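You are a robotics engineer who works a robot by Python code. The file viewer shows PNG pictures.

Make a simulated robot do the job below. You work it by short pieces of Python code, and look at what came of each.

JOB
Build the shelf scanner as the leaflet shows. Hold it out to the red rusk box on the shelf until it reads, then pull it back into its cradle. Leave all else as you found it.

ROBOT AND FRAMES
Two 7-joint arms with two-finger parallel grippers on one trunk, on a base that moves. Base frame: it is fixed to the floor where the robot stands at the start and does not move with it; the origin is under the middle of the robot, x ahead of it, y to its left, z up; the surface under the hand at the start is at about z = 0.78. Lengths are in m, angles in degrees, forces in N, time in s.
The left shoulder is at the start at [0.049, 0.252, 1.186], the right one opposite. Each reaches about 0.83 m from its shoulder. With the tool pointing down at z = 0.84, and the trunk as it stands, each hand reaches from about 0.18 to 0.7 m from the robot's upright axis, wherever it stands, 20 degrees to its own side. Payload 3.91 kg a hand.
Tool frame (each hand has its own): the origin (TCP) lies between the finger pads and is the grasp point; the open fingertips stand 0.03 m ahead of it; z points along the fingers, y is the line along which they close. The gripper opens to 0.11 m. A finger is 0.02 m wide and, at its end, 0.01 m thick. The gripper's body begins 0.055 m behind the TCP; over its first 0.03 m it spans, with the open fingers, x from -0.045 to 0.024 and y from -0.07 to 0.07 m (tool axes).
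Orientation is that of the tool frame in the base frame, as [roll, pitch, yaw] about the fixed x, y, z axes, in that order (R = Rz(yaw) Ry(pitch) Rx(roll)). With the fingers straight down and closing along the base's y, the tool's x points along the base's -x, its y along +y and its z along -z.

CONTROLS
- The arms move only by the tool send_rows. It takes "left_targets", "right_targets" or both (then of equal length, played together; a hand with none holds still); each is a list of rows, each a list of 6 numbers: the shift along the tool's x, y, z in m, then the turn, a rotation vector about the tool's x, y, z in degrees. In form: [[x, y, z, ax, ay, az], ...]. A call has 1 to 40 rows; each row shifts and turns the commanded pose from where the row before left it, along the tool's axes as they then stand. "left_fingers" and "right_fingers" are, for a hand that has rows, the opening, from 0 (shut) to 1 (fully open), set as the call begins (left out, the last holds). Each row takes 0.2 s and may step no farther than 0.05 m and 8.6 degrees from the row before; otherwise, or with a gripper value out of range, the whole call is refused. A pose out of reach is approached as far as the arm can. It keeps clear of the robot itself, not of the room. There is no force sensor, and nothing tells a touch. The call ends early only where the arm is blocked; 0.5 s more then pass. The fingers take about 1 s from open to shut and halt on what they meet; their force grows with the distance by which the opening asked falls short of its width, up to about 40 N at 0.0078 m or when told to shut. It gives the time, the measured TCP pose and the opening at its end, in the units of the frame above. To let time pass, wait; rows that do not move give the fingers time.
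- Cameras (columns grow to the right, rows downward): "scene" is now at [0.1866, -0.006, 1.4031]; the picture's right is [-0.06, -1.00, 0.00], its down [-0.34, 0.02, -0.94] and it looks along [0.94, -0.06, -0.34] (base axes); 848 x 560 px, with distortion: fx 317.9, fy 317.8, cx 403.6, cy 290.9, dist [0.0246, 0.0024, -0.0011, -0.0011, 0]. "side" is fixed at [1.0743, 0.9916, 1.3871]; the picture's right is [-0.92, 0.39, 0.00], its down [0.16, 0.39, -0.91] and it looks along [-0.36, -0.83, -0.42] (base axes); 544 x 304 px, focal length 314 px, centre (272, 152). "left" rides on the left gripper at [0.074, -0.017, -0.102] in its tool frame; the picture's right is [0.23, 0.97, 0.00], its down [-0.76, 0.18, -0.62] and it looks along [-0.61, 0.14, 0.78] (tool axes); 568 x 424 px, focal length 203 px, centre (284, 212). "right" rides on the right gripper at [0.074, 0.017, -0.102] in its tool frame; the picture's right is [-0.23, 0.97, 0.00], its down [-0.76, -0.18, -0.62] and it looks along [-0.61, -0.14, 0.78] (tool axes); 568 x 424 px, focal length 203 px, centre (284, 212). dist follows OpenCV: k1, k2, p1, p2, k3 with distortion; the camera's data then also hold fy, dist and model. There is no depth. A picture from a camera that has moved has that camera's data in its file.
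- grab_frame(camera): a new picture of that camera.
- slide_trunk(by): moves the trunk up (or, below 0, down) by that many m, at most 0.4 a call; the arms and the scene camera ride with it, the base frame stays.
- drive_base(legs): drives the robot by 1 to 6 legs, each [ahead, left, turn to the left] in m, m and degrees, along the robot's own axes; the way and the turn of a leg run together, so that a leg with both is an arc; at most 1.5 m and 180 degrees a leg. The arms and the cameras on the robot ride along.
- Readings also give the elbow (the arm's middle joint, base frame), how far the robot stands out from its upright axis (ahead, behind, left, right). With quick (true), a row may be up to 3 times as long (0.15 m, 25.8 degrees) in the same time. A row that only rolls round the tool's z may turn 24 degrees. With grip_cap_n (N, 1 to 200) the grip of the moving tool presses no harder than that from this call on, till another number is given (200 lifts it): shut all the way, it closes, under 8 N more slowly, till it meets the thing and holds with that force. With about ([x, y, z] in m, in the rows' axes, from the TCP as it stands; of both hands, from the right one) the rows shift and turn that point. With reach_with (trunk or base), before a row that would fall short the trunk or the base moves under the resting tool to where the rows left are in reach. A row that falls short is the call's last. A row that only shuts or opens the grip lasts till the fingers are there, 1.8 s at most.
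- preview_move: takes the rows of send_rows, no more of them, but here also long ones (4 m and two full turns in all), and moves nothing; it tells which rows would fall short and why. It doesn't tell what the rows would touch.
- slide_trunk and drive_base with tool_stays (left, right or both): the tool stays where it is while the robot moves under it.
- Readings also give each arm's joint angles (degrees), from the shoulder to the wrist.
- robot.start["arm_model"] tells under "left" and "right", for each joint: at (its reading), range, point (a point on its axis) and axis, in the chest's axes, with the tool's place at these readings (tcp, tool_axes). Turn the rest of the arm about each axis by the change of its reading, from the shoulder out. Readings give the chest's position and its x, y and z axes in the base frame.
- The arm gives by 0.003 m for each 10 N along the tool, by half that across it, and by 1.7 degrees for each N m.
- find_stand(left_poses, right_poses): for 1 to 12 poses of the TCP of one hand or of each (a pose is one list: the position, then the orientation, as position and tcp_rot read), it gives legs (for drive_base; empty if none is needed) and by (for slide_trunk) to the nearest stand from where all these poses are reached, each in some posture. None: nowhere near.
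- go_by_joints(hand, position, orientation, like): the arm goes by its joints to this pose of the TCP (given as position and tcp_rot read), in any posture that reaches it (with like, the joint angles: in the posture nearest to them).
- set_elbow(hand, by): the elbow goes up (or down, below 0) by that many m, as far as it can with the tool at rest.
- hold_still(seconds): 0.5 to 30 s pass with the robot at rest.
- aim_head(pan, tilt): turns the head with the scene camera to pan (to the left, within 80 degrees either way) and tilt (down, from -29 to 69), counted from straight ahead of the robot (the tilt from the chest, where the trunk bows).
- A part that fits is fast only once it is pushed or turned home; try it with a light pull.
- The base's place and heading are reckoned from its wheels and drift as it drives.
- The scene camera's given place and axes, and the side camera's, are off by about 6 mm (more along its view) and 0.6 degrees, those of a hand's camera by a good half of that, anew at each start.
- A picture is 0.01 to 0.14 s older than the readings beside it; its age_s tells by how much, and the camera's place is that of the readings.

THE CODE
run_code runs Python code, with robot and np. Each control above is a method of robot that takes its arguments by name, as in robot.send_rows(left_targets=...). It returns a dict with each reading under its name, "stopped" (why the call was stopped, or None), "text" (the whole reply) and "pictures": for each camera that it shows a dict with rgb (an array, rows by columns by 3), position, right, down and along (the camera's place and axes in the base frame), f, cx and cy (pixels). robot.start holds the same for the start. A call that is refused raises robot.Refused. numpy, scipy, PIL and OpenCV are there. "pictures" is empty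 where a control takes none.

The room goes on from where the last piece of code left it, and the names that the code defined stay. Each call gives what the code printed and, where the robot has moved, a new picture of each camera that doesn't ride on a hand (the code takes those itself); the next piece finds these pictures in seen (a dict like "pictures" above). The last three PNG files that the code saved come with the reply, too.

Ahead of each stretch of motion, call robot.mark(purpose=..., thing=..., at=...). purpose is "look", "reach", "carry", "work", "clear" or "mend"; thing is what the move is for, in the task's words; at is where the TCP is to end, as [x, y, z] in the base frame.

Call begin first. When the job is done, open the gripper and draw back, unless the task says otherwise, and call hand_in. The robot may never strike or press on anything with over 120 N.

Request:
begin()

```text
The code runs in /workdir/runs/start0.
clock: 0.0
left_position: [0.2935, 0.0613, 1.3016]
left_tcp_rot: [-179.9, 0.0, 180.0]
left_grip_width: 0.1098
left_joint angles: [141.2, 19.5, -64.5, 105.7, -50.2, 112.1, -79.0]
left_elbow: [0.3211, 0.335, 1.357]
right_position: [0.3705, -0.2226, 1.2543]
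right_tcp_rot: [180.0, -0.1, 180.0]
right_grip_width: 0.1101
right_joint angles: [8.2, 145.6, 39.2, 111.1, -35.1, 82.6, -135.9]
right_elbow: [0.1359, -0.4269, 1.4579]
trunk travel left (down, up): [-0.445, 0.07]
robot x, y, heading: [-0.0006, 0.0001, 0.1]
stands out: [0.422, 0.28, 0.406, 0.503]
chest position: [0.0314, -0.0002, 1.1938]
chest axes: [[0.931, 0.0, -0.365], [0.0, 1.0, 0.0], [0.365, 0.0, 0.931]]
head pan, tilt: [-3.4, 20.1]
at 0 s; pictures: scene, side
```

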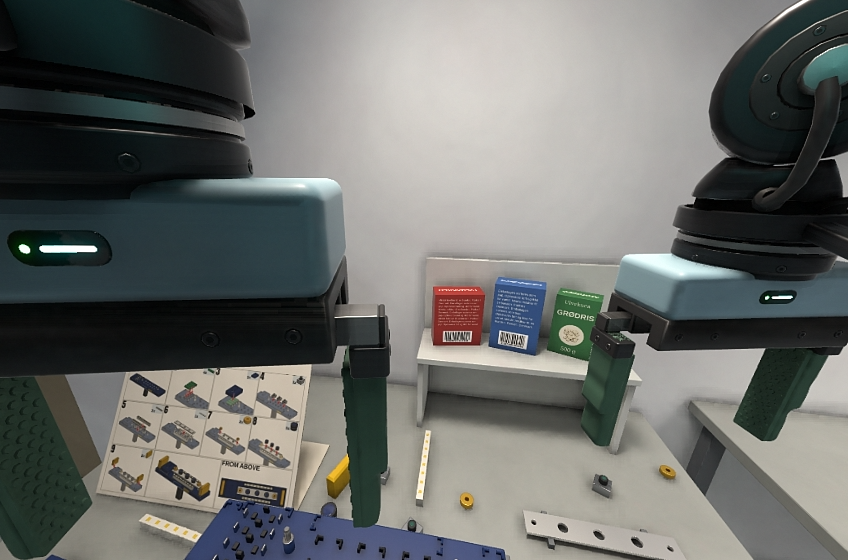

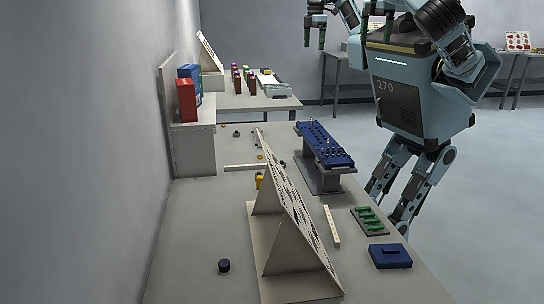

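```python
from PIL import Image
import cv2, json
print(robot.start.keys())
print(robot.start['text'])
print(robot.start['arm_model'])
def save(p,name,scale=1):
    im=Image.fromarray(p['rgb'])
    if scale!=1: im=im.resize((int(im.width*scale),int(im.height*scale)),Image.LANCZOS)
    im.save(name)
L=robot.grab_frame(camera='left'); R=robot.grab_frame(camera='right')
print(L['text'])
print({k:v for k,v in L['pictures']['left'].items() if k!='rgb'})
print({k:v for k,v in robot.start['pictures']['scene'].items() if k!='rgb'})
save(L['pictures']['left'],'l.png',2);save(R['pictures']['right'],'r.png',2)
```

```text
dict_keys(['stopped', 'text', 'clock', 'left_position', 'left_tcp_rot', 'left_grip_width', 'left_joint angles', 'left_elbow', 'right_position', 'right_tcp_rot', 'right_grip_width', 'right_joint angles', 'right_elbow', 'trunk travel left (down, up)', 'robot x, y, heading', 'stands out', 'chest position', 'chest axes', 'head pan, tilt', 'pictures', 'arm_model'])
clock: 0.0
left_position: [0.2935, 0.0613, 1.3016]
left_tcp_rot: [-179.9, 0.0, 180.0]
left_grip_width: 0.1098
left_joint angles: [141.2, 19.5, -64.5, 105.7, -50.2, 112.1, -79.0]
left_elbow: [0.3211, 0.335, 1.357]
right_position: [0.3705, -0.2226, 1.2543]
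right_tcp_rot: [180.0, -0.1, 180.0]
right_grip_width: 0.1101
right_joint angles: [8.2, 145.6, 39.2, 111.1, -35.1, 82.6, -135.9]
right_elbow: [0.1359, -0.4269, 1.4579]
trunk travel left (down, up): [-0.445, 0.07]
robot x, y, heading: [-0.0006, 0.0001, 0.1]
stands out: [0.422, 0.28, 0.406, 0.503]
chest position: [0.0314, -0.0002, 1.1938]
chest axes: [[0.931, 0.0, -0.365], [0.0, 1.0, 0.0], [0.365, 0.0, 0.931]]
head pan, tilt: [-3.4, 20.1]
{'left': {'at': [141.23, 19.48, -64.48, 105.69, -50.24, 112.1, -79.05], 'range': [[-66.0, 170.0], [-23.0, 147.0], [-147.0, 147.0], [2.0, 144.0], [-164.0, 164.0], [-115.0, 115.0], [-172.0, 172.0]], 'point': [[0.02, 0.182, 0.0], [0.02, 0.252, 0.0], [0.0789, 0.2853, 0.0734], [0.212, 0.3375, 0.2598], [0.1982, 0.2508, 0.3133], [0.1353, 0.0609, 0.3732], [0.1554, 0.0608, 0.322]], 'axis': [[0.0, -1.0, 0.0], [-0.7797, 0.0, 0.6262], [-0.5903, -0.3335, -0.7351], [0.7936, -0.4061, -0.4531], [0.3015, 0.9093, -0.2869], [0.9138, -0.1897, 0.3591], [-0.3655, 0.0012, 0.9308]], 'slides': [False, False, False, False, False, False, False], 'tcp': [0.2047, 0.0607, 0.1964], 'tool_axes': [[-0.9308, -0.0003, -0.3655], [0.0001, 1.0, -0.0012], [0.3655, -0.0012, -0.9308]]}, 'right': {'at': [8.25, 145.57, 39.19, 111.07, -35.12, 82.6, -135.94], 'range': [[-66.0, 170.0], [-23.0, 147.0], [-147.0, 147.0], [2.0, 144.0], [-164.0, 164.0], [-115.0, 115.0], [-172.0, 172.0]], 'point': [[0.02, -0.182, 0.0], [0.02, -0.252, 0.0], [0.0082, -0.3085, 0.0815], [0.0021, -0.4245, 0.2856], [0.0763, -0.3669, 0.3272], [0.2247, -0.2229, 0.3565], [0.2448, -0.2229, 0.3053]], 'axis': [[0.0, -1.0, 0.0], [-0.9897, 0.0, -0.1434], [-0.1183, -0.5654, 0.8163], [-0.6883, 0.6392, 0.343], [0.7104, 0.6897, 0.1402], [-0.6475, 0.7186, -0.2538], [0.365, 0.0001, -0.931]], 'slides': [False, False, False, False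, False, False, False], 'tcp': [0.2941, -0.2229, 0.1796], 'tool_axes': [[-0.931, 0.0, -0.365], [0.0, 1.0, 0.0001], [0.365, 0.0001, -0.931]]}}
taken
{'position': array([0.2177, 0.0452, 1.4019]), 'right': array([-0.2269,  0.9739, -0.0037]), 'down': array([0.7615, 0.1798, 0.6229]), 'along': array([ 0.6072,  0.1385, -0.7824]), 'f': 203.1, 'cx': 284.0, 'cy': 212.0, 'age_s': 0.026}
{'position': array([ 0.1866, -0.006 ,  1.4031]), 'right': array([-0.0601, -0.9982,  0.    ]), 'down': array([-0.3423,  0.0206, -0.9394]), 'along': array([ 0.9377, -0.0565, -0.3429]), 'f': 317.9, 'cx': 403.6, 'cy': 290.9, 'fy': 317.8, 'dist': array([ 0.0246,  0.0024, -0.0011, -0.0011,  0.    ]), 'model': 'radial', 'age_s': 0.03}
at 0 s; pictures: l.png, r.png
```

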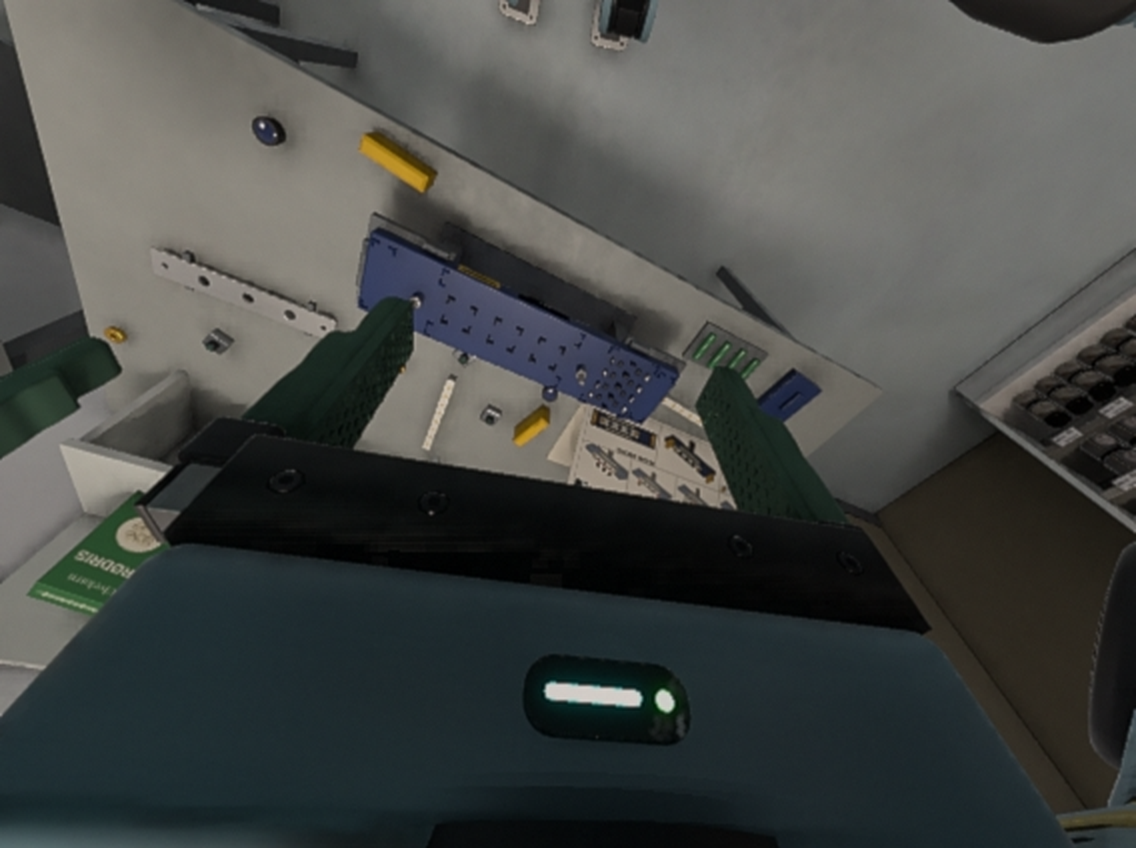

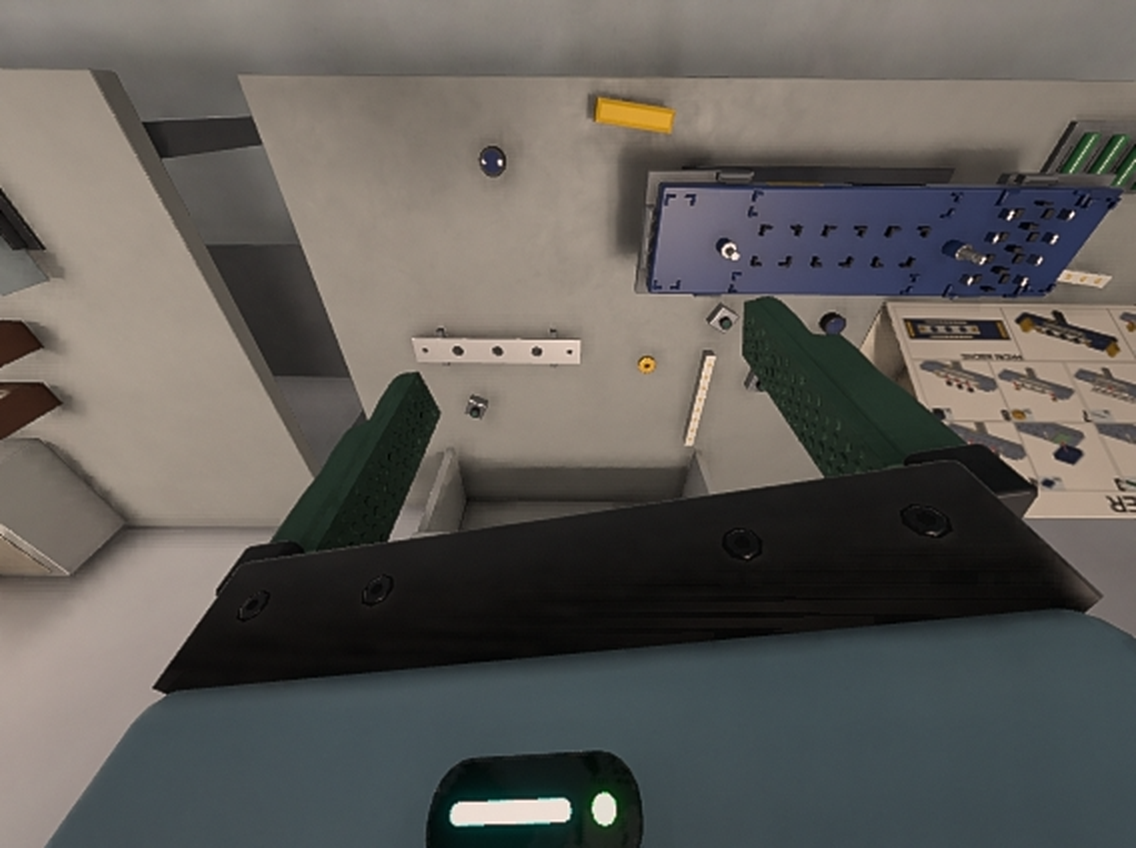

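```python
def crop(p,box,name,scale=4,rot=0):
    rgb=p['rgb'] if isinstance(p,dict) else p
    im=Image.fromarray(rgb).crop(box)
    im=im.resize((int(im.width*scale),int(im.height*scale)),Image.BICUBIC)
    if rot: im=im.rotate(rot,expand=True)
    im.save(name)
S0=robot.start['pictures']['scene']; SD0=robot.start['pictures']['side']
crop(S0,(80,350,340,520),'a.png',5)
crop(SD0,(150,40,450,304),'b.png',4)
```

```text
at 0 s; pictures: a.png, b.png
```

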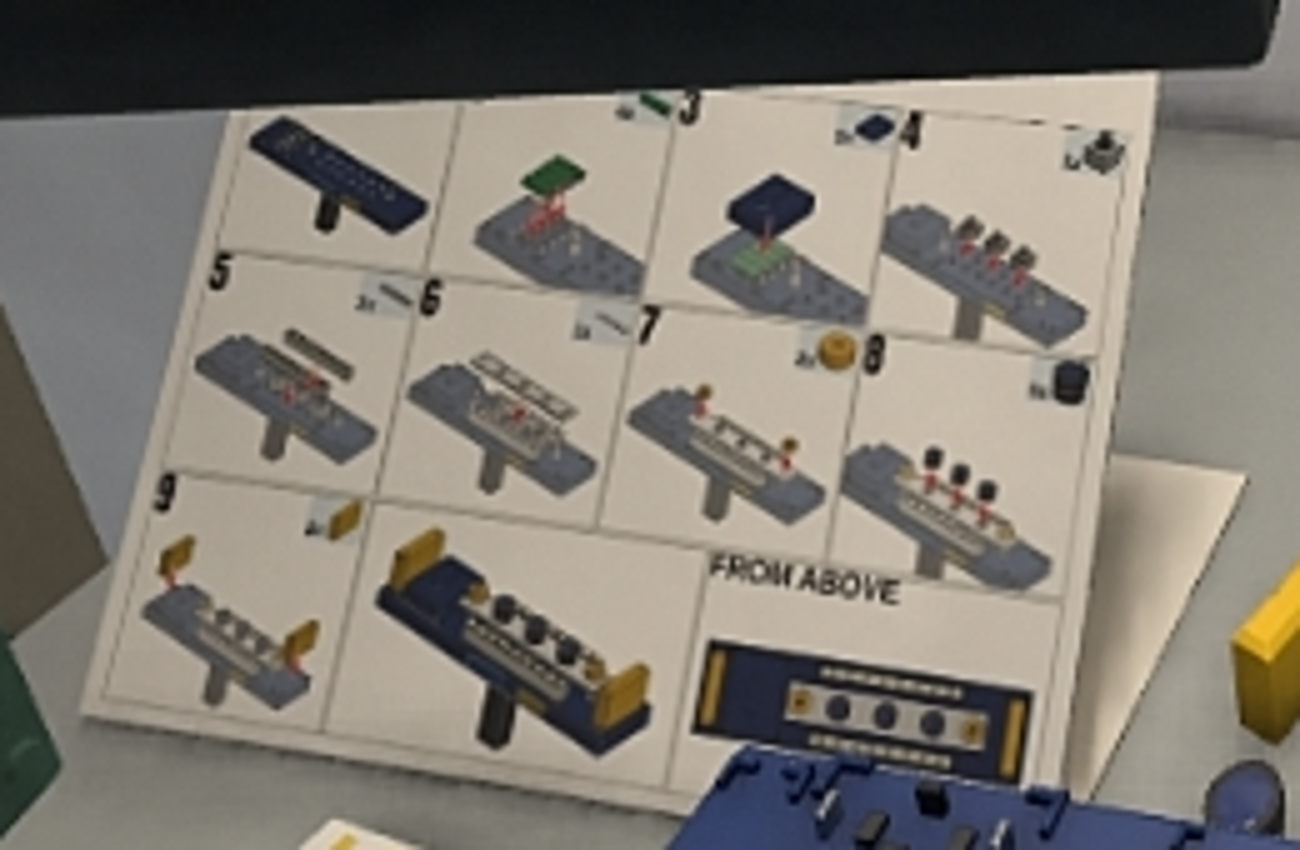

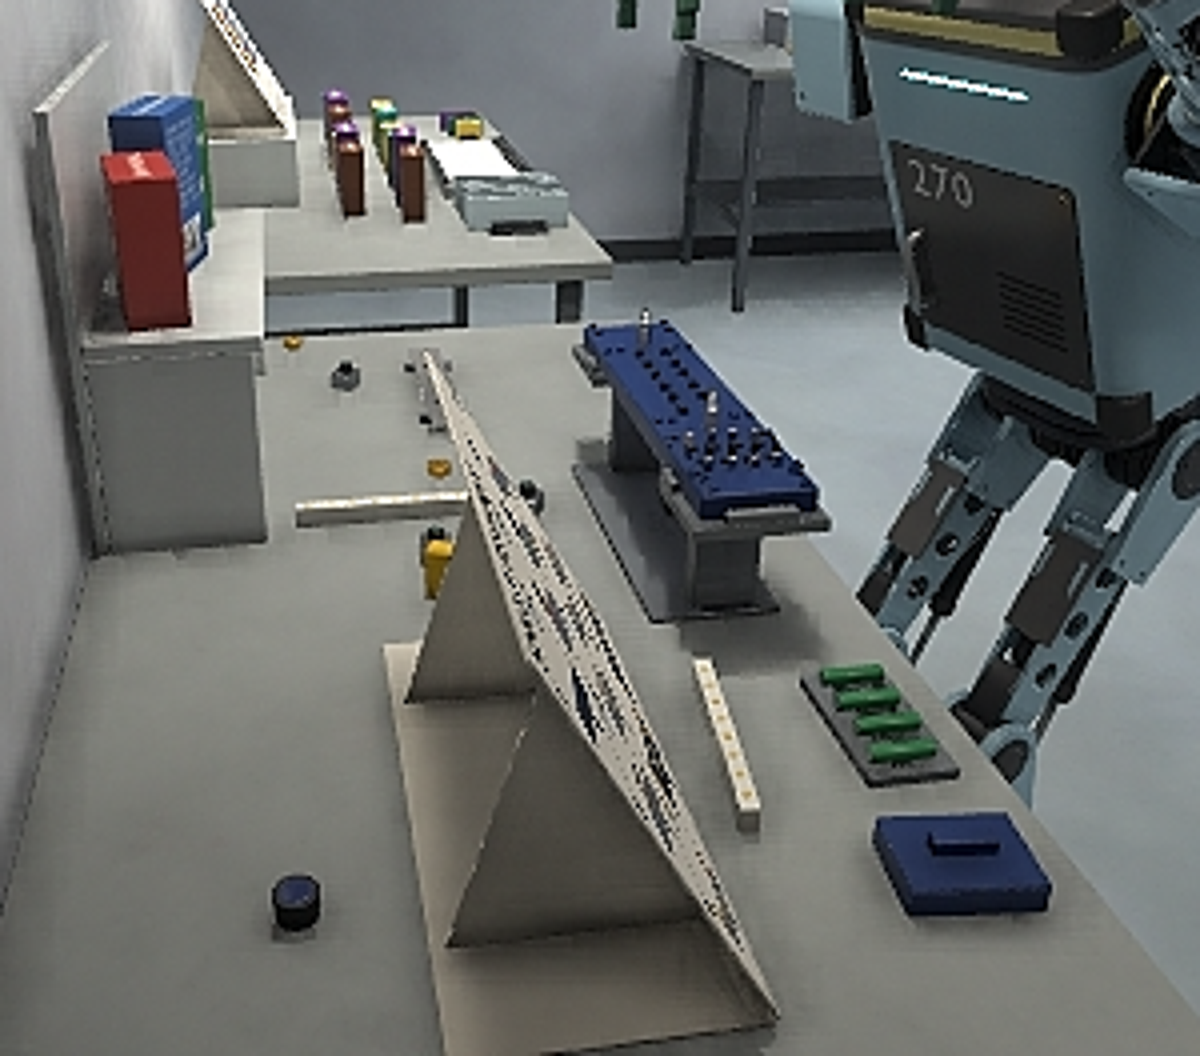

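```python
from scipy.spatial.transform import Rotation as Rot
np.set_printoptions(precision=4,suppress=True,linewidth=150)
def Kof(p): return np.array([[p['f'],0,p['cx']],[0,p.get('fy',p['f']),p['cy']],[0,0,1.]])
def Rof(p):
    R=np.array([p['right'],p['down'],p['along']]).T
    U,_,Vt=np.linalg.svd(R); return U@Vt
def ray(p,uv):
    uv=np.array(uv,float).reshape(-1,1,2)
    d=p.get('dist',None)
    n=cv2.undistortPoints(uv,Kof(p),None if d is None else np.array(d,float)).reshape(-1,2)
    v=np.c_[n,np.ones(len(n))]@Rof(p).T
    return v/np.linalg.norm(v,axis=1,keepdims=True)
def onz(p,uv,z):
    v=ray(p,uv); o=np.array(p['position'])
    t=(z-o[2])/v[:,2]
    r=o+v*t[:,None]
    return r[0] if len(r)==1 else r
def proj(p,X):
    X=np.array(X,float).reshape(-1,3)
    c=(X-np.array(p['position']))@Rof(p)
    d=p.get('dist',None)
    uv,_=cv2.projectPoints(c,np.zeros(3),np.zeros(3),Kof(p),np.zeros(5) if d is None else np.array(d,float))
    uv=uv.reshape(-1,2)
    return uv[0] if len(uv)==1 else uv
def tri(obs):
    A=np.zeros((3,3));b=np.zeros(3)
    for p,uv in obs:
        v=ray(p,uv)[0];M=np.eye(3)-np.outer(v,v);A+=M;b+=M@np.array(p['position'])
    X=np.linalg.solve(A,b)
    return X,[np.round(proj(p,X)-np.array(uv),1) for p,uv in obs]
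L0=L['pictures']['left'];R0=R['pictures']['right']
h=lambda u,v:(u/2,v/2)
print('post R',tri([(R0,h(733,254)),(L0,h(416,301))]))
print('post L',tri([(R0,h(975,258)),(L0,h(581,376)),(S0,(288,531))]))
print('nut',tri([(R0,h(647,365)),(S0,(466,499))]))
print('lens',tri([(R0,h(492,162)),(L0,h(267,130))]))
print('mod',tri([(R0,h(477,407)),(L0,h(216,342)),(S0,(602,484))]))
for n,uv in dict(edge1=h(240,75),edge2=h(1130,82),bump=h(634,115),plate=h(497,351),mod2=h(722,318),lens2=h(832,323),bar1=h(709,353),bar1b=h(691,444)).items(): print(n,onz(R0,uv,0.78))
for n,uv in dict(corner=h(880,388),lid=h(790,393),batt=h(724,353),bump2=h(532,426),mod3=h(490,414),nut2=h(115,334)).items(): print(n,onz(L0,uv,0.78))
print('lens3',onz(SD0,(224,267),0.79))
print('leaflet',onz(S0,[(97,493),(290,516)],0.78))
```

```text
post R (array([ 0.4362, -0.0832,  0.9567]), [array([-0.9, -3.2]), array([0.2, 2.7])])
post L (array([0.4808, 0.1229, 0.9721]), [array([-0.9, -4.6]), array([0.5, 2.6]), array([ 1.8, -2.3])])
nut (array([ 0.6469, -0.1597,  0.785 ]), [array([-0.4, -0.8]), array([-0.7, -1.7])])
lens (array([ 0.3303, -0.3067,  0.794 ]), [array([-0.5, -0.8]), array([0.4, 1. ])])
mod (array([ 0.656 , -0.4502,  0.7955]), [array([-0.3, -1.1]), array([0.8, 0.8]), array([ 0.6, -1. ])])
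edge1 [ 0.1969 -0.5456  0.78  ]
edge2 [0.4199 0.388  0.78  ]
bump [ 0.3269 -0.1377  0.78  ]
plate [ 0.5743 -0.3869  0.78  ]
mod2 [ 0.5979 -0.0403  0.78  ]
lens2 [0.6435 0.1213 0.78  ]
bar1 [ 0.6537 -0.0601  0.78  ]
bar1b [ 0.8428 -0.0962  0.78  ]
corner [0.4881 0.6895 0.78  ]
lid [0.5355 0.5364 0.78  ]
batt [0.4873 0.3804 0.78  ]
bump2 [0.7215 0.0876 0.78  ]
mod3 [0.7109 0.0039 0.78  ]
nut2 [ 0.6871 -0.625   0.78  ]
lens3 [0.9512 0.3934 0.79  ]
leaflet [[0.7161 0.5925 0.78  ]
 [0.6355 0.1865 0.78  ]]
at 0 s; pictures: none, as the robot has not moved
```

```python
ST=dict(robot.start)
def upd(r):
    global ST
    for k,v in r.items():
        if k not in('pictures',): ST[k]=v
    return r
def pose(hand):
    return np.array(ST[hand+'_position'],float), Rot.from_euler('xyz',ST[hand+'_tcp_rot'],degrees=True).as_matrix()
def Rz(a): return Rot.from_euler('z',a,degrees=True).as_matrix()
def Ry(a): return Rot.from_euler('y',a,degrees=True).as_matrix()
def Rx(a): return Rot.from_euler('x',a,degrees=True).as_matrix()
RD=np.diag([-1.,1,-1])
def down(yaw,pitch=0):
    # fingers down, yaw about z; pitch>0 leans the fingers forward
    return Rz(yaw)@Ry(-pitch)@RD
def eul(R): return Rot.from_matrix(R).as_euler('xyz',degrees=True)
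def path(p0,R0_,wps,v=0.04,w=7.5):
    out=[];p=np.array(p0,float);R=R0_
    for wp in wps:
        q=np.array(wp[0],float);Q=R if wp[1] is None else wp[1]
        vv=wp[2] if len(wp)>2 else v
        rv=Rot.from_matrix(R.T@Q).as_rotvec()
        ang=np.degrees(np.linalg.norm(rv))
        n=max(1,int(np.ceil(max(np.linalg.norm(q-p)/vv,ang/w)-1e-6)))
        for i in range(1,n+1):
            s=i/n
            out.append((p+(q-p)*s,R@Rot.from_rotvec(rv*s).as_matrix()))
        p,R=q,Q
    return out
def torows(p,R,pts):
    rows=[]
    for q,Q in pts:
        rows.append([float(x) for x in np.r_[R.T@(q-p),np.degrees(Rot.from_matrix(R.T@Q).as_rotvec())]])
        p,R=q,Q
    return rows
def rep(r,hands=('left','right')):
    s='t=%.1f stopped=%s'%(r['clock'],r['stopped'])
    for hd in hands: s+='\n %s %s %s w=%.4f q=%s'%(hd,r[hd+'_position'],r[hd+'_tcp_rot'],r[hd+'_grip_width'],r[hd+'_joint angles'])
    print(s)
def move(left=None,right=None,lf=None,rf=None,v=0.04,w=7.5,preview=False,quiet=False,**kw):
    args={};rows={}
    for hd,wps in(('left',left),('right',right)):
        if wps is not None:
            p,R=pose(hd);rows[hd]=torows(p,R,path(p,R,wps,v,w))
    n=max(len(x) for x in rows.values())
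    for hd in rows: args[hd+'_targets']=rows[hd]+[[0.]*6]*(n-len(rows[hd]))
    if preview:
        r=robot.preview_move(**args);print(r['text']);return r
    if lf is not None: args['left_fingers']=lf
    if rf is not None: args['right_fingers']=rf
    r=upd(robot.send_rows(**args,**kw))
    if not quiet: rep(r,list(rows))
    return r
TY=-13.4
wl=[((0.36,0.42,1.08),down(TY))]; wr=[((0.30,-0.36,1.15),down(TY))]
r=move(left=wl,right=wr,preview=True)
```

```text
every row is in reach
at 0 s; pictures: scene, side
```

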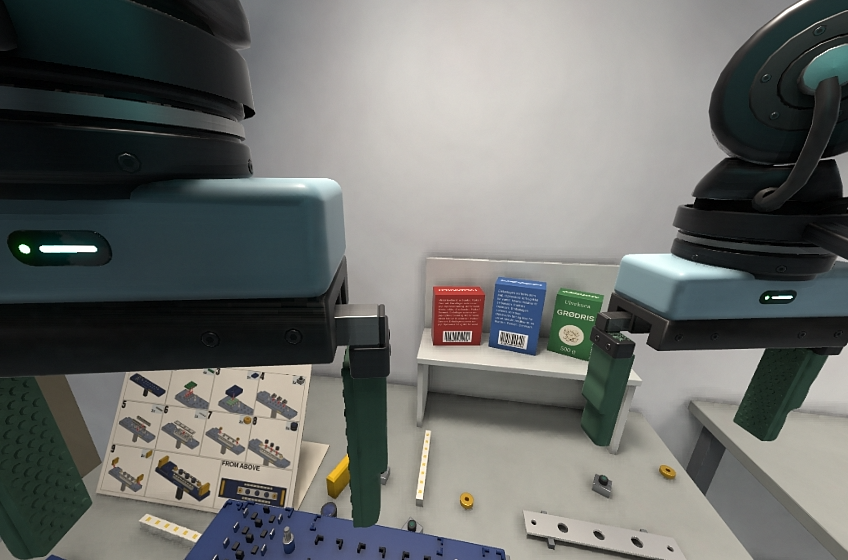

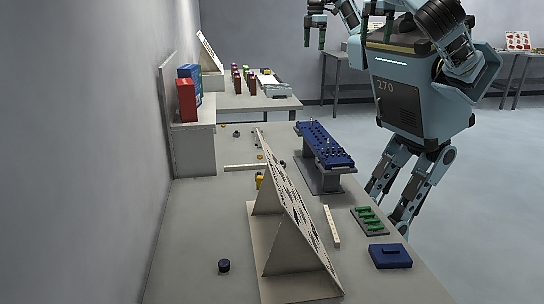

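```python
robot.mark(purpose='look',thing='leaflet and parts',at=[0.36,0.42,1.08])
r=move(left=wl,right=wr)
r=upd(robot.aim_head(pan=5,tilt=48))
print(r['text'])
def grab(c): return robot.grab_frame(camera=c)['pictures'][c]
S1=grab('scene');L1=grab('left');R1=grab('right');SD1=grab('side')
save(L1,'l.png',2);save(R1,'r.png',2);save(S1,'s.png',2)
```

```text
t=2.7 stopped=None
 left [0.3579, 0.4207, 1.0795] [179.8, 0.1, 166.5] w=0.1098 q=[119.6, 85.3, -83.2, 122.3, -81.3, 102.3, -155.5]
 right [0.3005, -0.3616, 1.1492] [-180.0, 0.1, 166.6] w=0.1101 q=[25.1, 109.0, 19.1, 132.6, -60.5, 93.1, -120.6]
clock: 4.0
left_position: [0.3579, 0.4204, 1.0797]
left_tcp_rot: [179.7, 0.1, 166.6]
left_grip_width: 0.1098
left_joint angles: [119.6, 85.3, -83.2, 122.4, -81.4, 102.4, -155.3]
left_elbow: [0.1068, 0.5804, 1.2013]
right_position: [0.3005, -0.3618, 1.1491]
right_tcp_rot: [-180.0, 0.1, 166.6]
right_grip_width: 0.1101
right_joint angles: [25.1, 109.0, 19.1, 132.6, -60.5, 93.1, -120.6]
right_elbow: [0.0689, -0.5649, 1.3056]
trunk travel left (down, up): [-0.445, 0.07]
robot x, y, heading: [-0.0006, 0.0001, 0.1]
stands out: [0.411, 0.28, 0.649, 0.642]
chest position: [0.0306, -0.0001, 1.1951]
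chest axes: [[0.9324, 0.0, -0.3614], [0.0, 1.0, 0.0], [0.3614, 0.0, 0.9324]]
head pan, tilt: [4.9, 48.0]
at 4 s; pictures: scene, side, l.png, r.png, s.png
```

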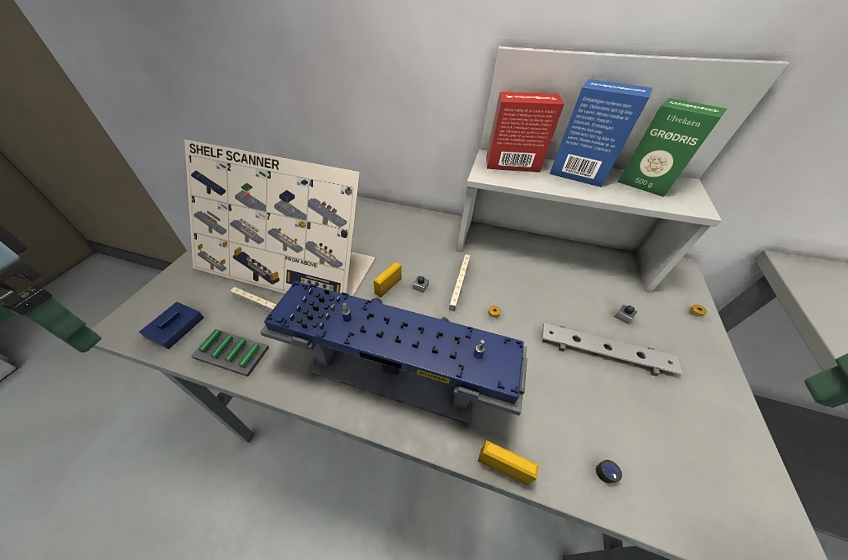

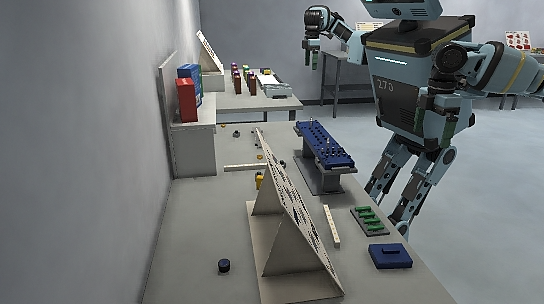

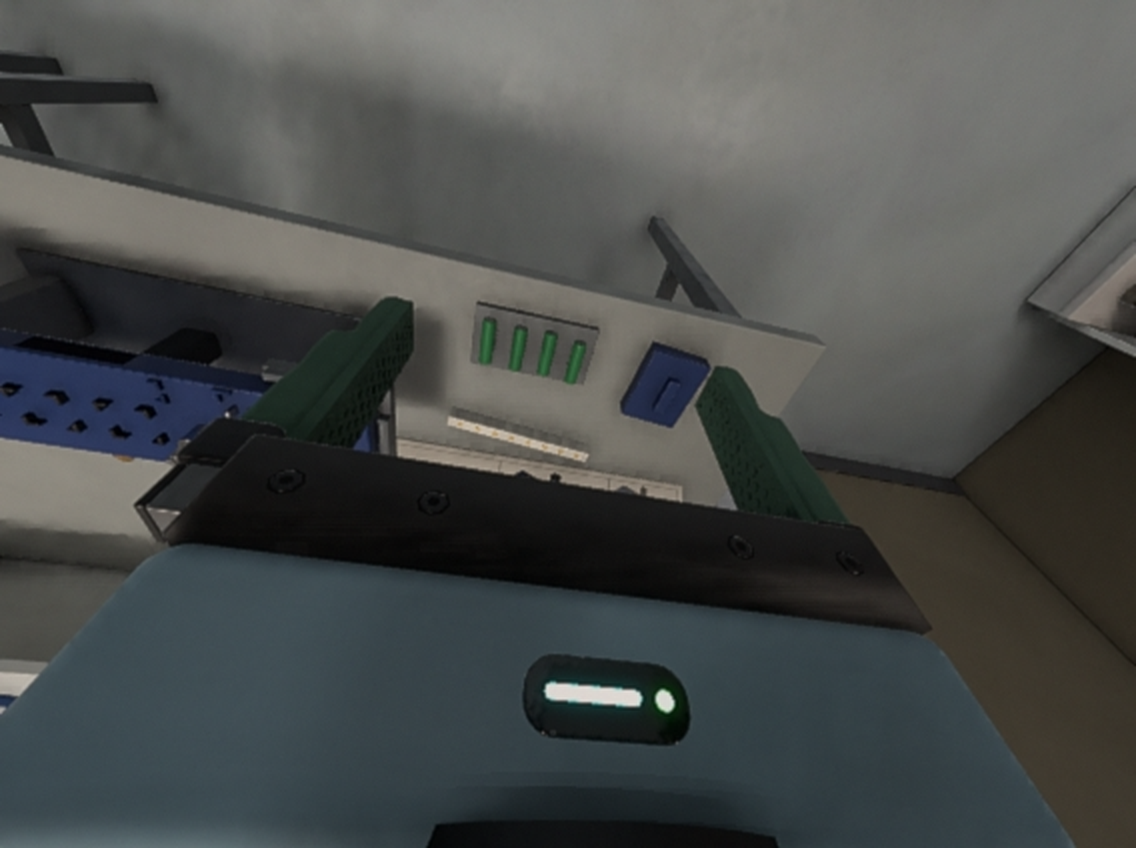

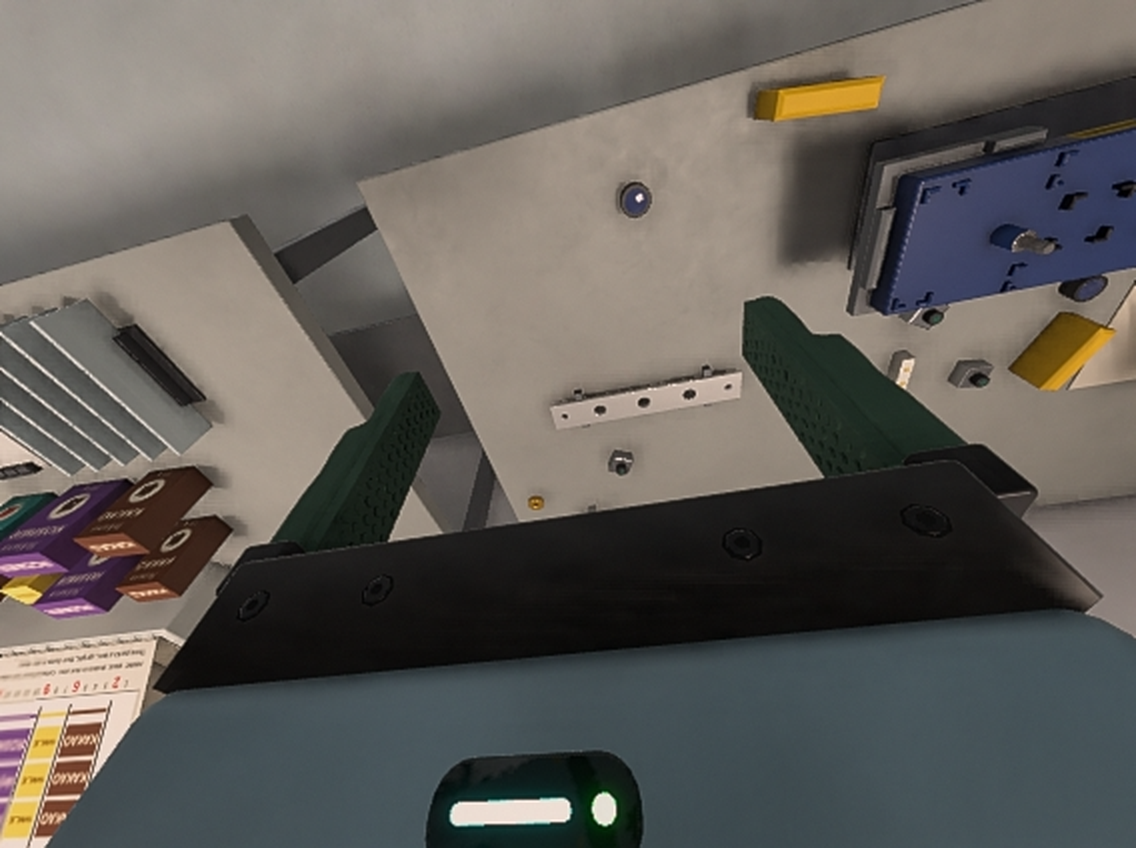

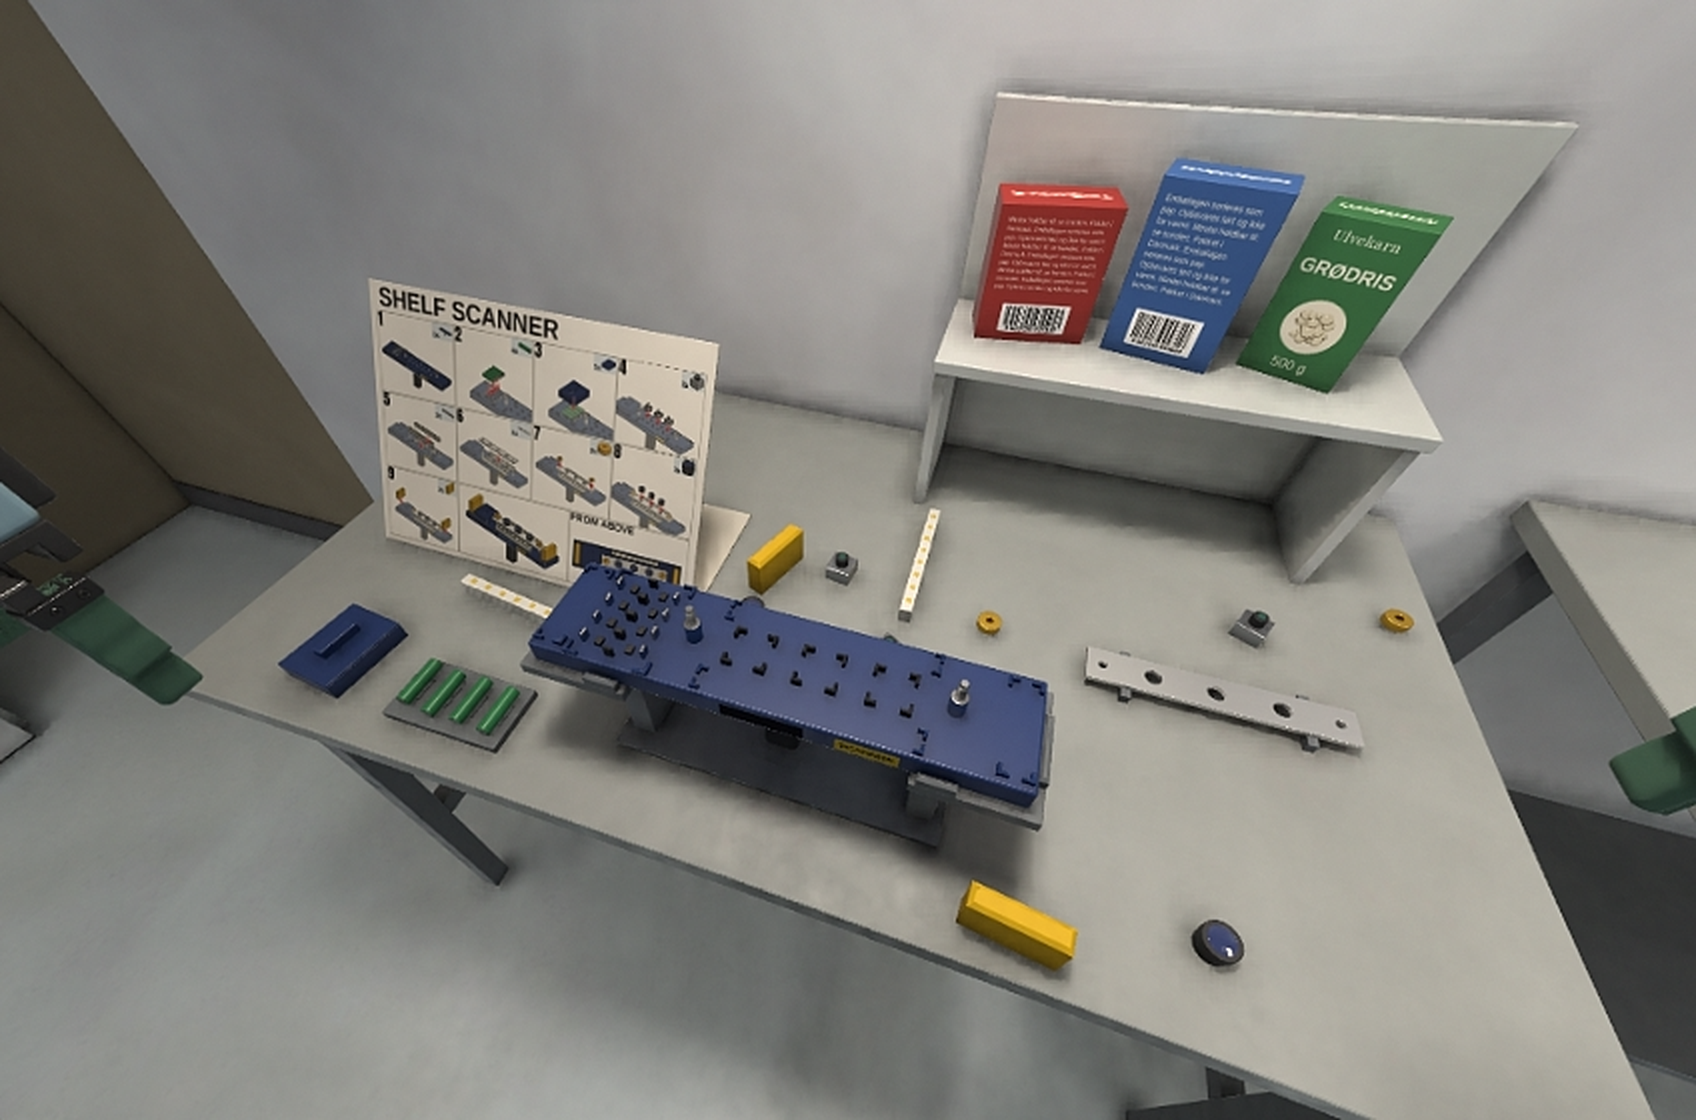

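```python
crop(S1,(255,270,400,370),'a.png',9)
crop(S1,(390,290,540,420),'b.png',8)
crop(S1,(130,275,290,385),'c.png',8)
```

```text
at 4 s; pictures: a.png, b.png, c.png
```

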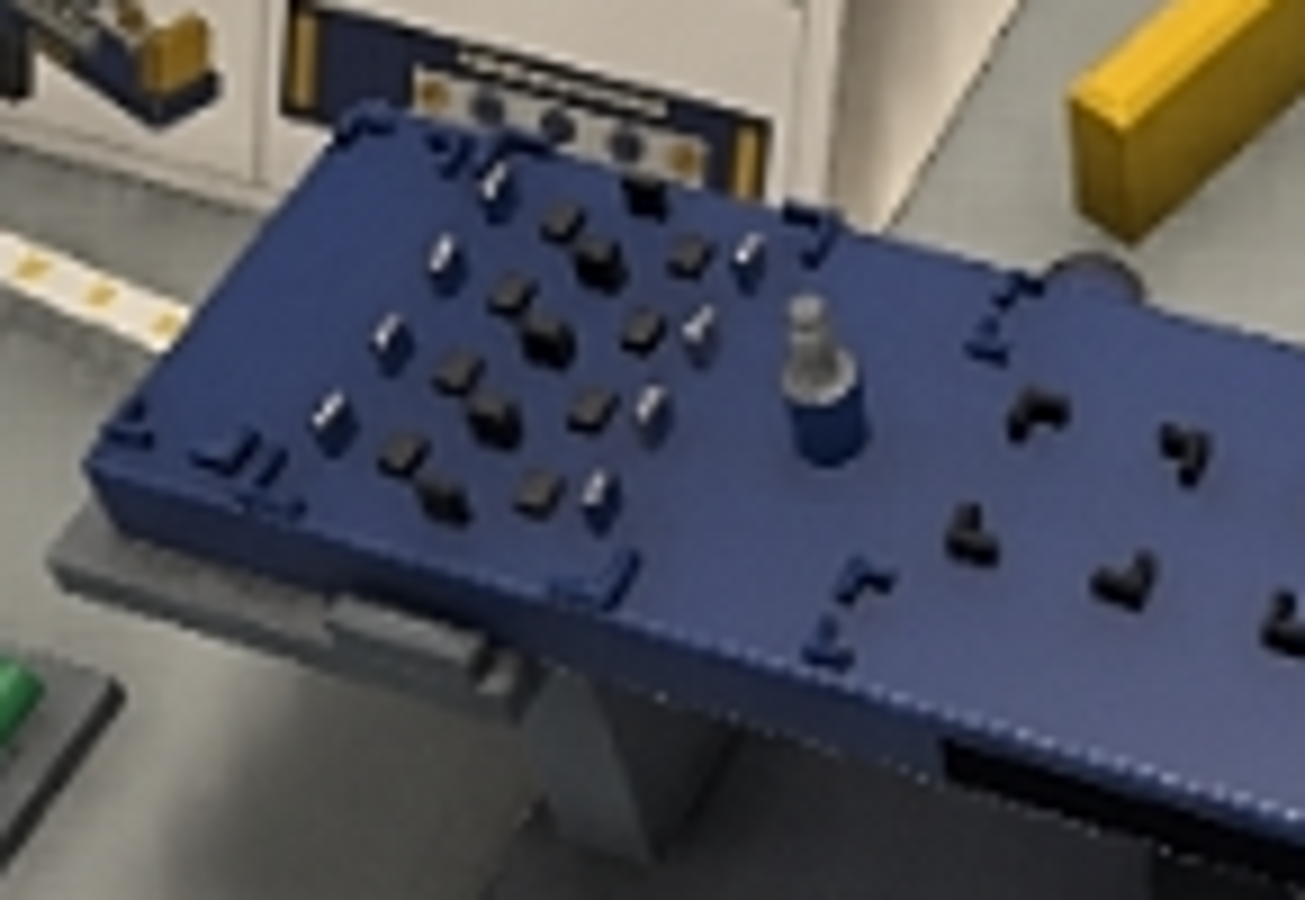

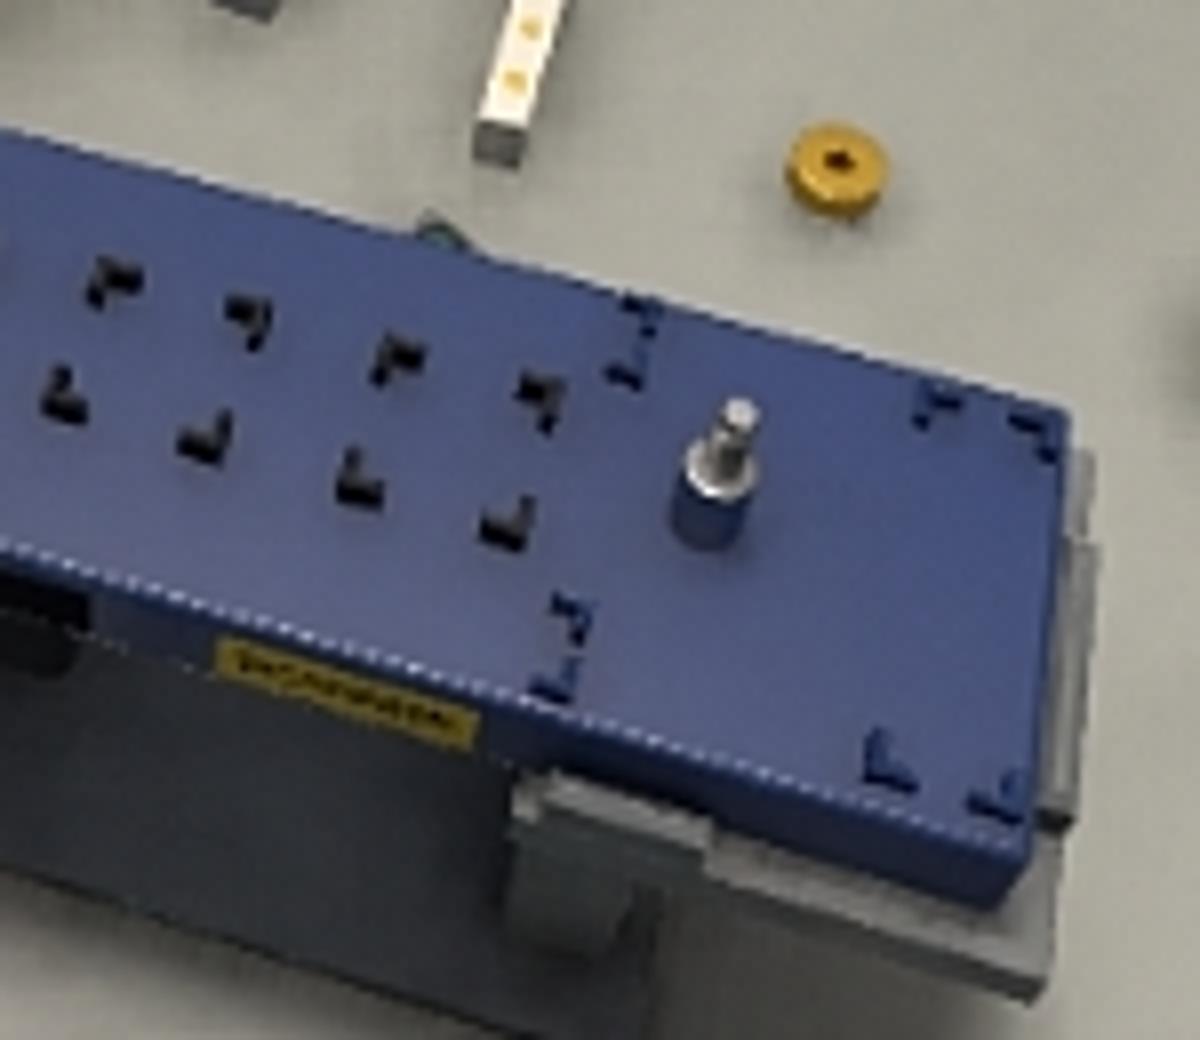

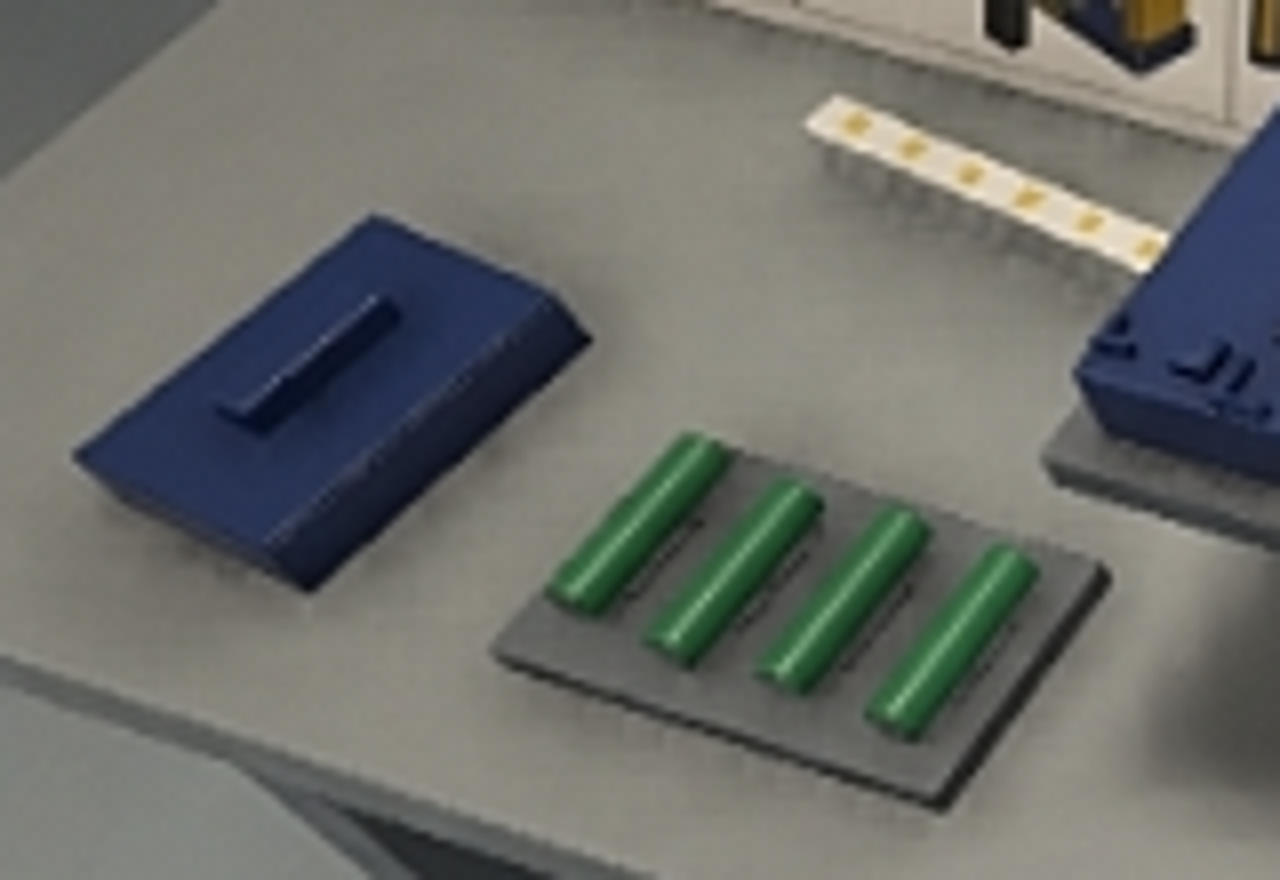

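```python
def overlay(p,box,name,scale,pts=None,lines=None,rot=0,grid=0,gain=1.0):
    from PIL import ImageDraw
    rgb=np.clip(p['rgb'].astype(float)*gain,0,255).astype(np.uint8)
    im=Image.fromarray(rgb).crop(box)
    im=im.resize((int(im.width*scale),int(im.height*scale)),Image.BICUBIC)
    d=ImageDraw.Draw(im)
    f=lambda uv:((uv[0]+OFF-box[0])*scale,(uv[1]+OFF-box[1])*scale)
    if pts is not None:
        for X in np.array(pts).reshape(-1,3):
            x,y=f(proj(p,X)); d.line([x-4,y,x+4,y],fill=(255,0,0));d.line([x,y-4,x,y+4],fill=(255,0,0))
    if lines is not None:
        for ln in lines:
            d.line([f(u) for u in proj(p,ln)],fill=(255,0,255))
    if rot: im=im.rotate(rot,expand=True)
    im.save(name)
OFF=0.0
def tipbox(hand,w=None):
    p,R=pose(hand); w=ST[hand+'_grip_width'] if w is None else w
    out=[]
    for s in(1,-1):
        c=np.array([[0.01,s*w/2,0.03],[-0.01,s*w/2,0.03],[-0.01,s*(w/2+0.01),0.03],[0.01,s*(w/2+0.01),0.03],[0.01,s*w/2,0.03],[0.01,s*w/2,-0.03]])
        out.append(c@R.T+p)
    return out
overlay(L1,(120,120,440,280),'a.png',4.5,lines=tipbox('left'),gain=1.8)
overlay(R1,(120,120,480,280),'b.png',4,lines=tipbox('right'),gain=1.5)
print(ST['chest position'],S1['position'])
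```

```text
[0.0306, -0.0001, 1.1951] [0.1695 0.007  1.3598]
at 4 s; pictures: a.png, b.png
```

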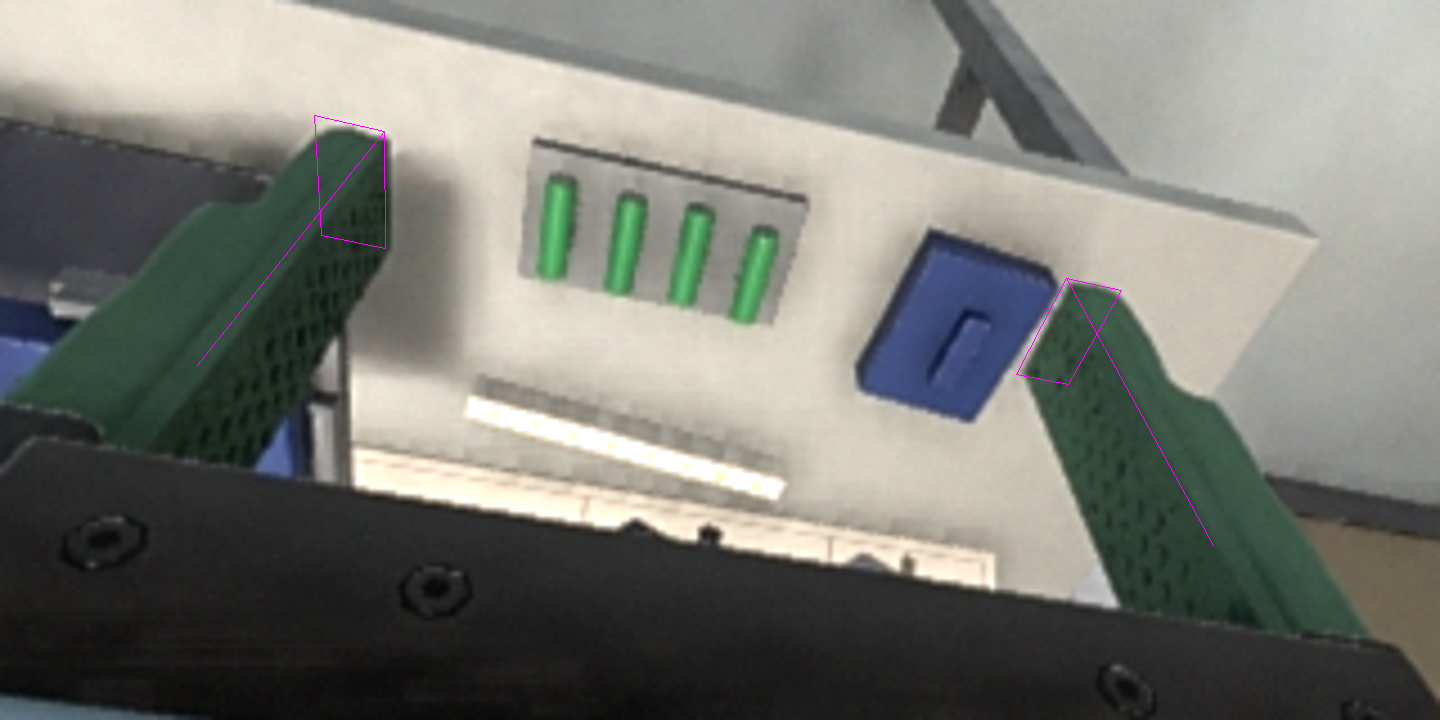

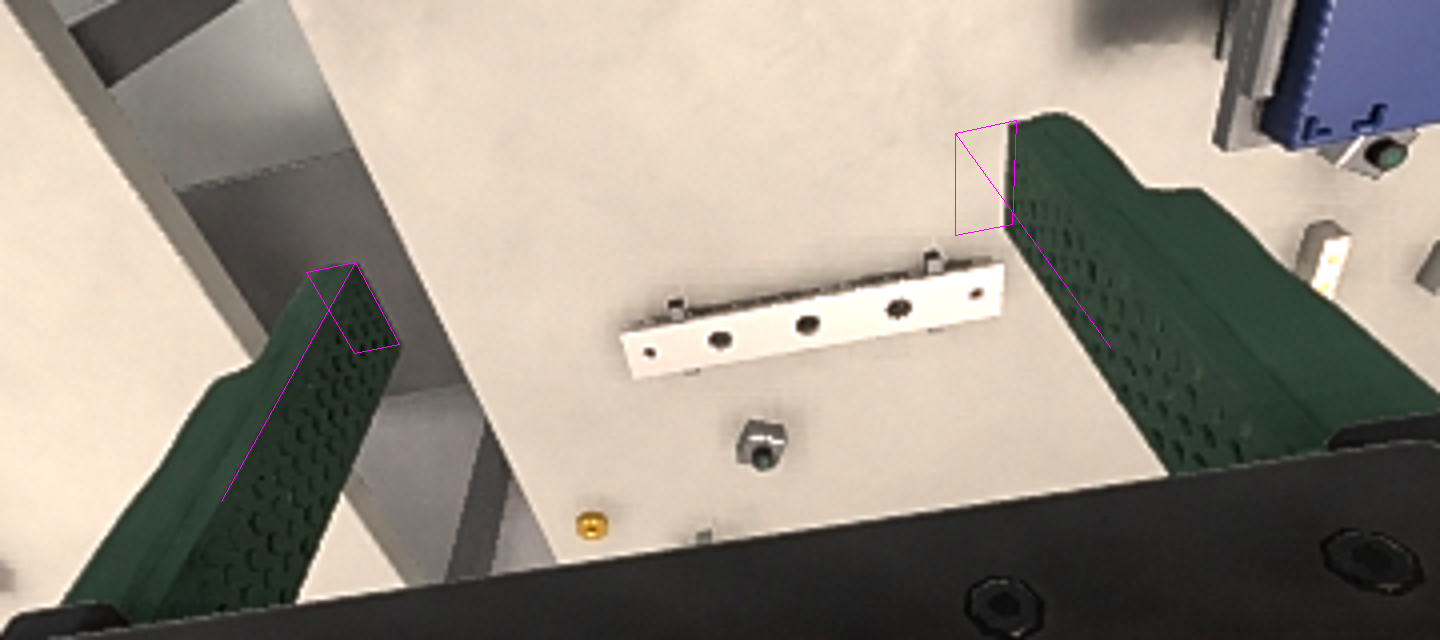

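```python
overlay(R0,(310,75,568,165),'a.png',6,gain=1.5)
overlay(R1,(410,50,568,200),'b.png',7,gain=1.5)
overlay(L0,(170,100,350,220),'c.png',8,gain=1.8)
```

```text
at 4 s; pictures: a.png, b.png, c.png
```

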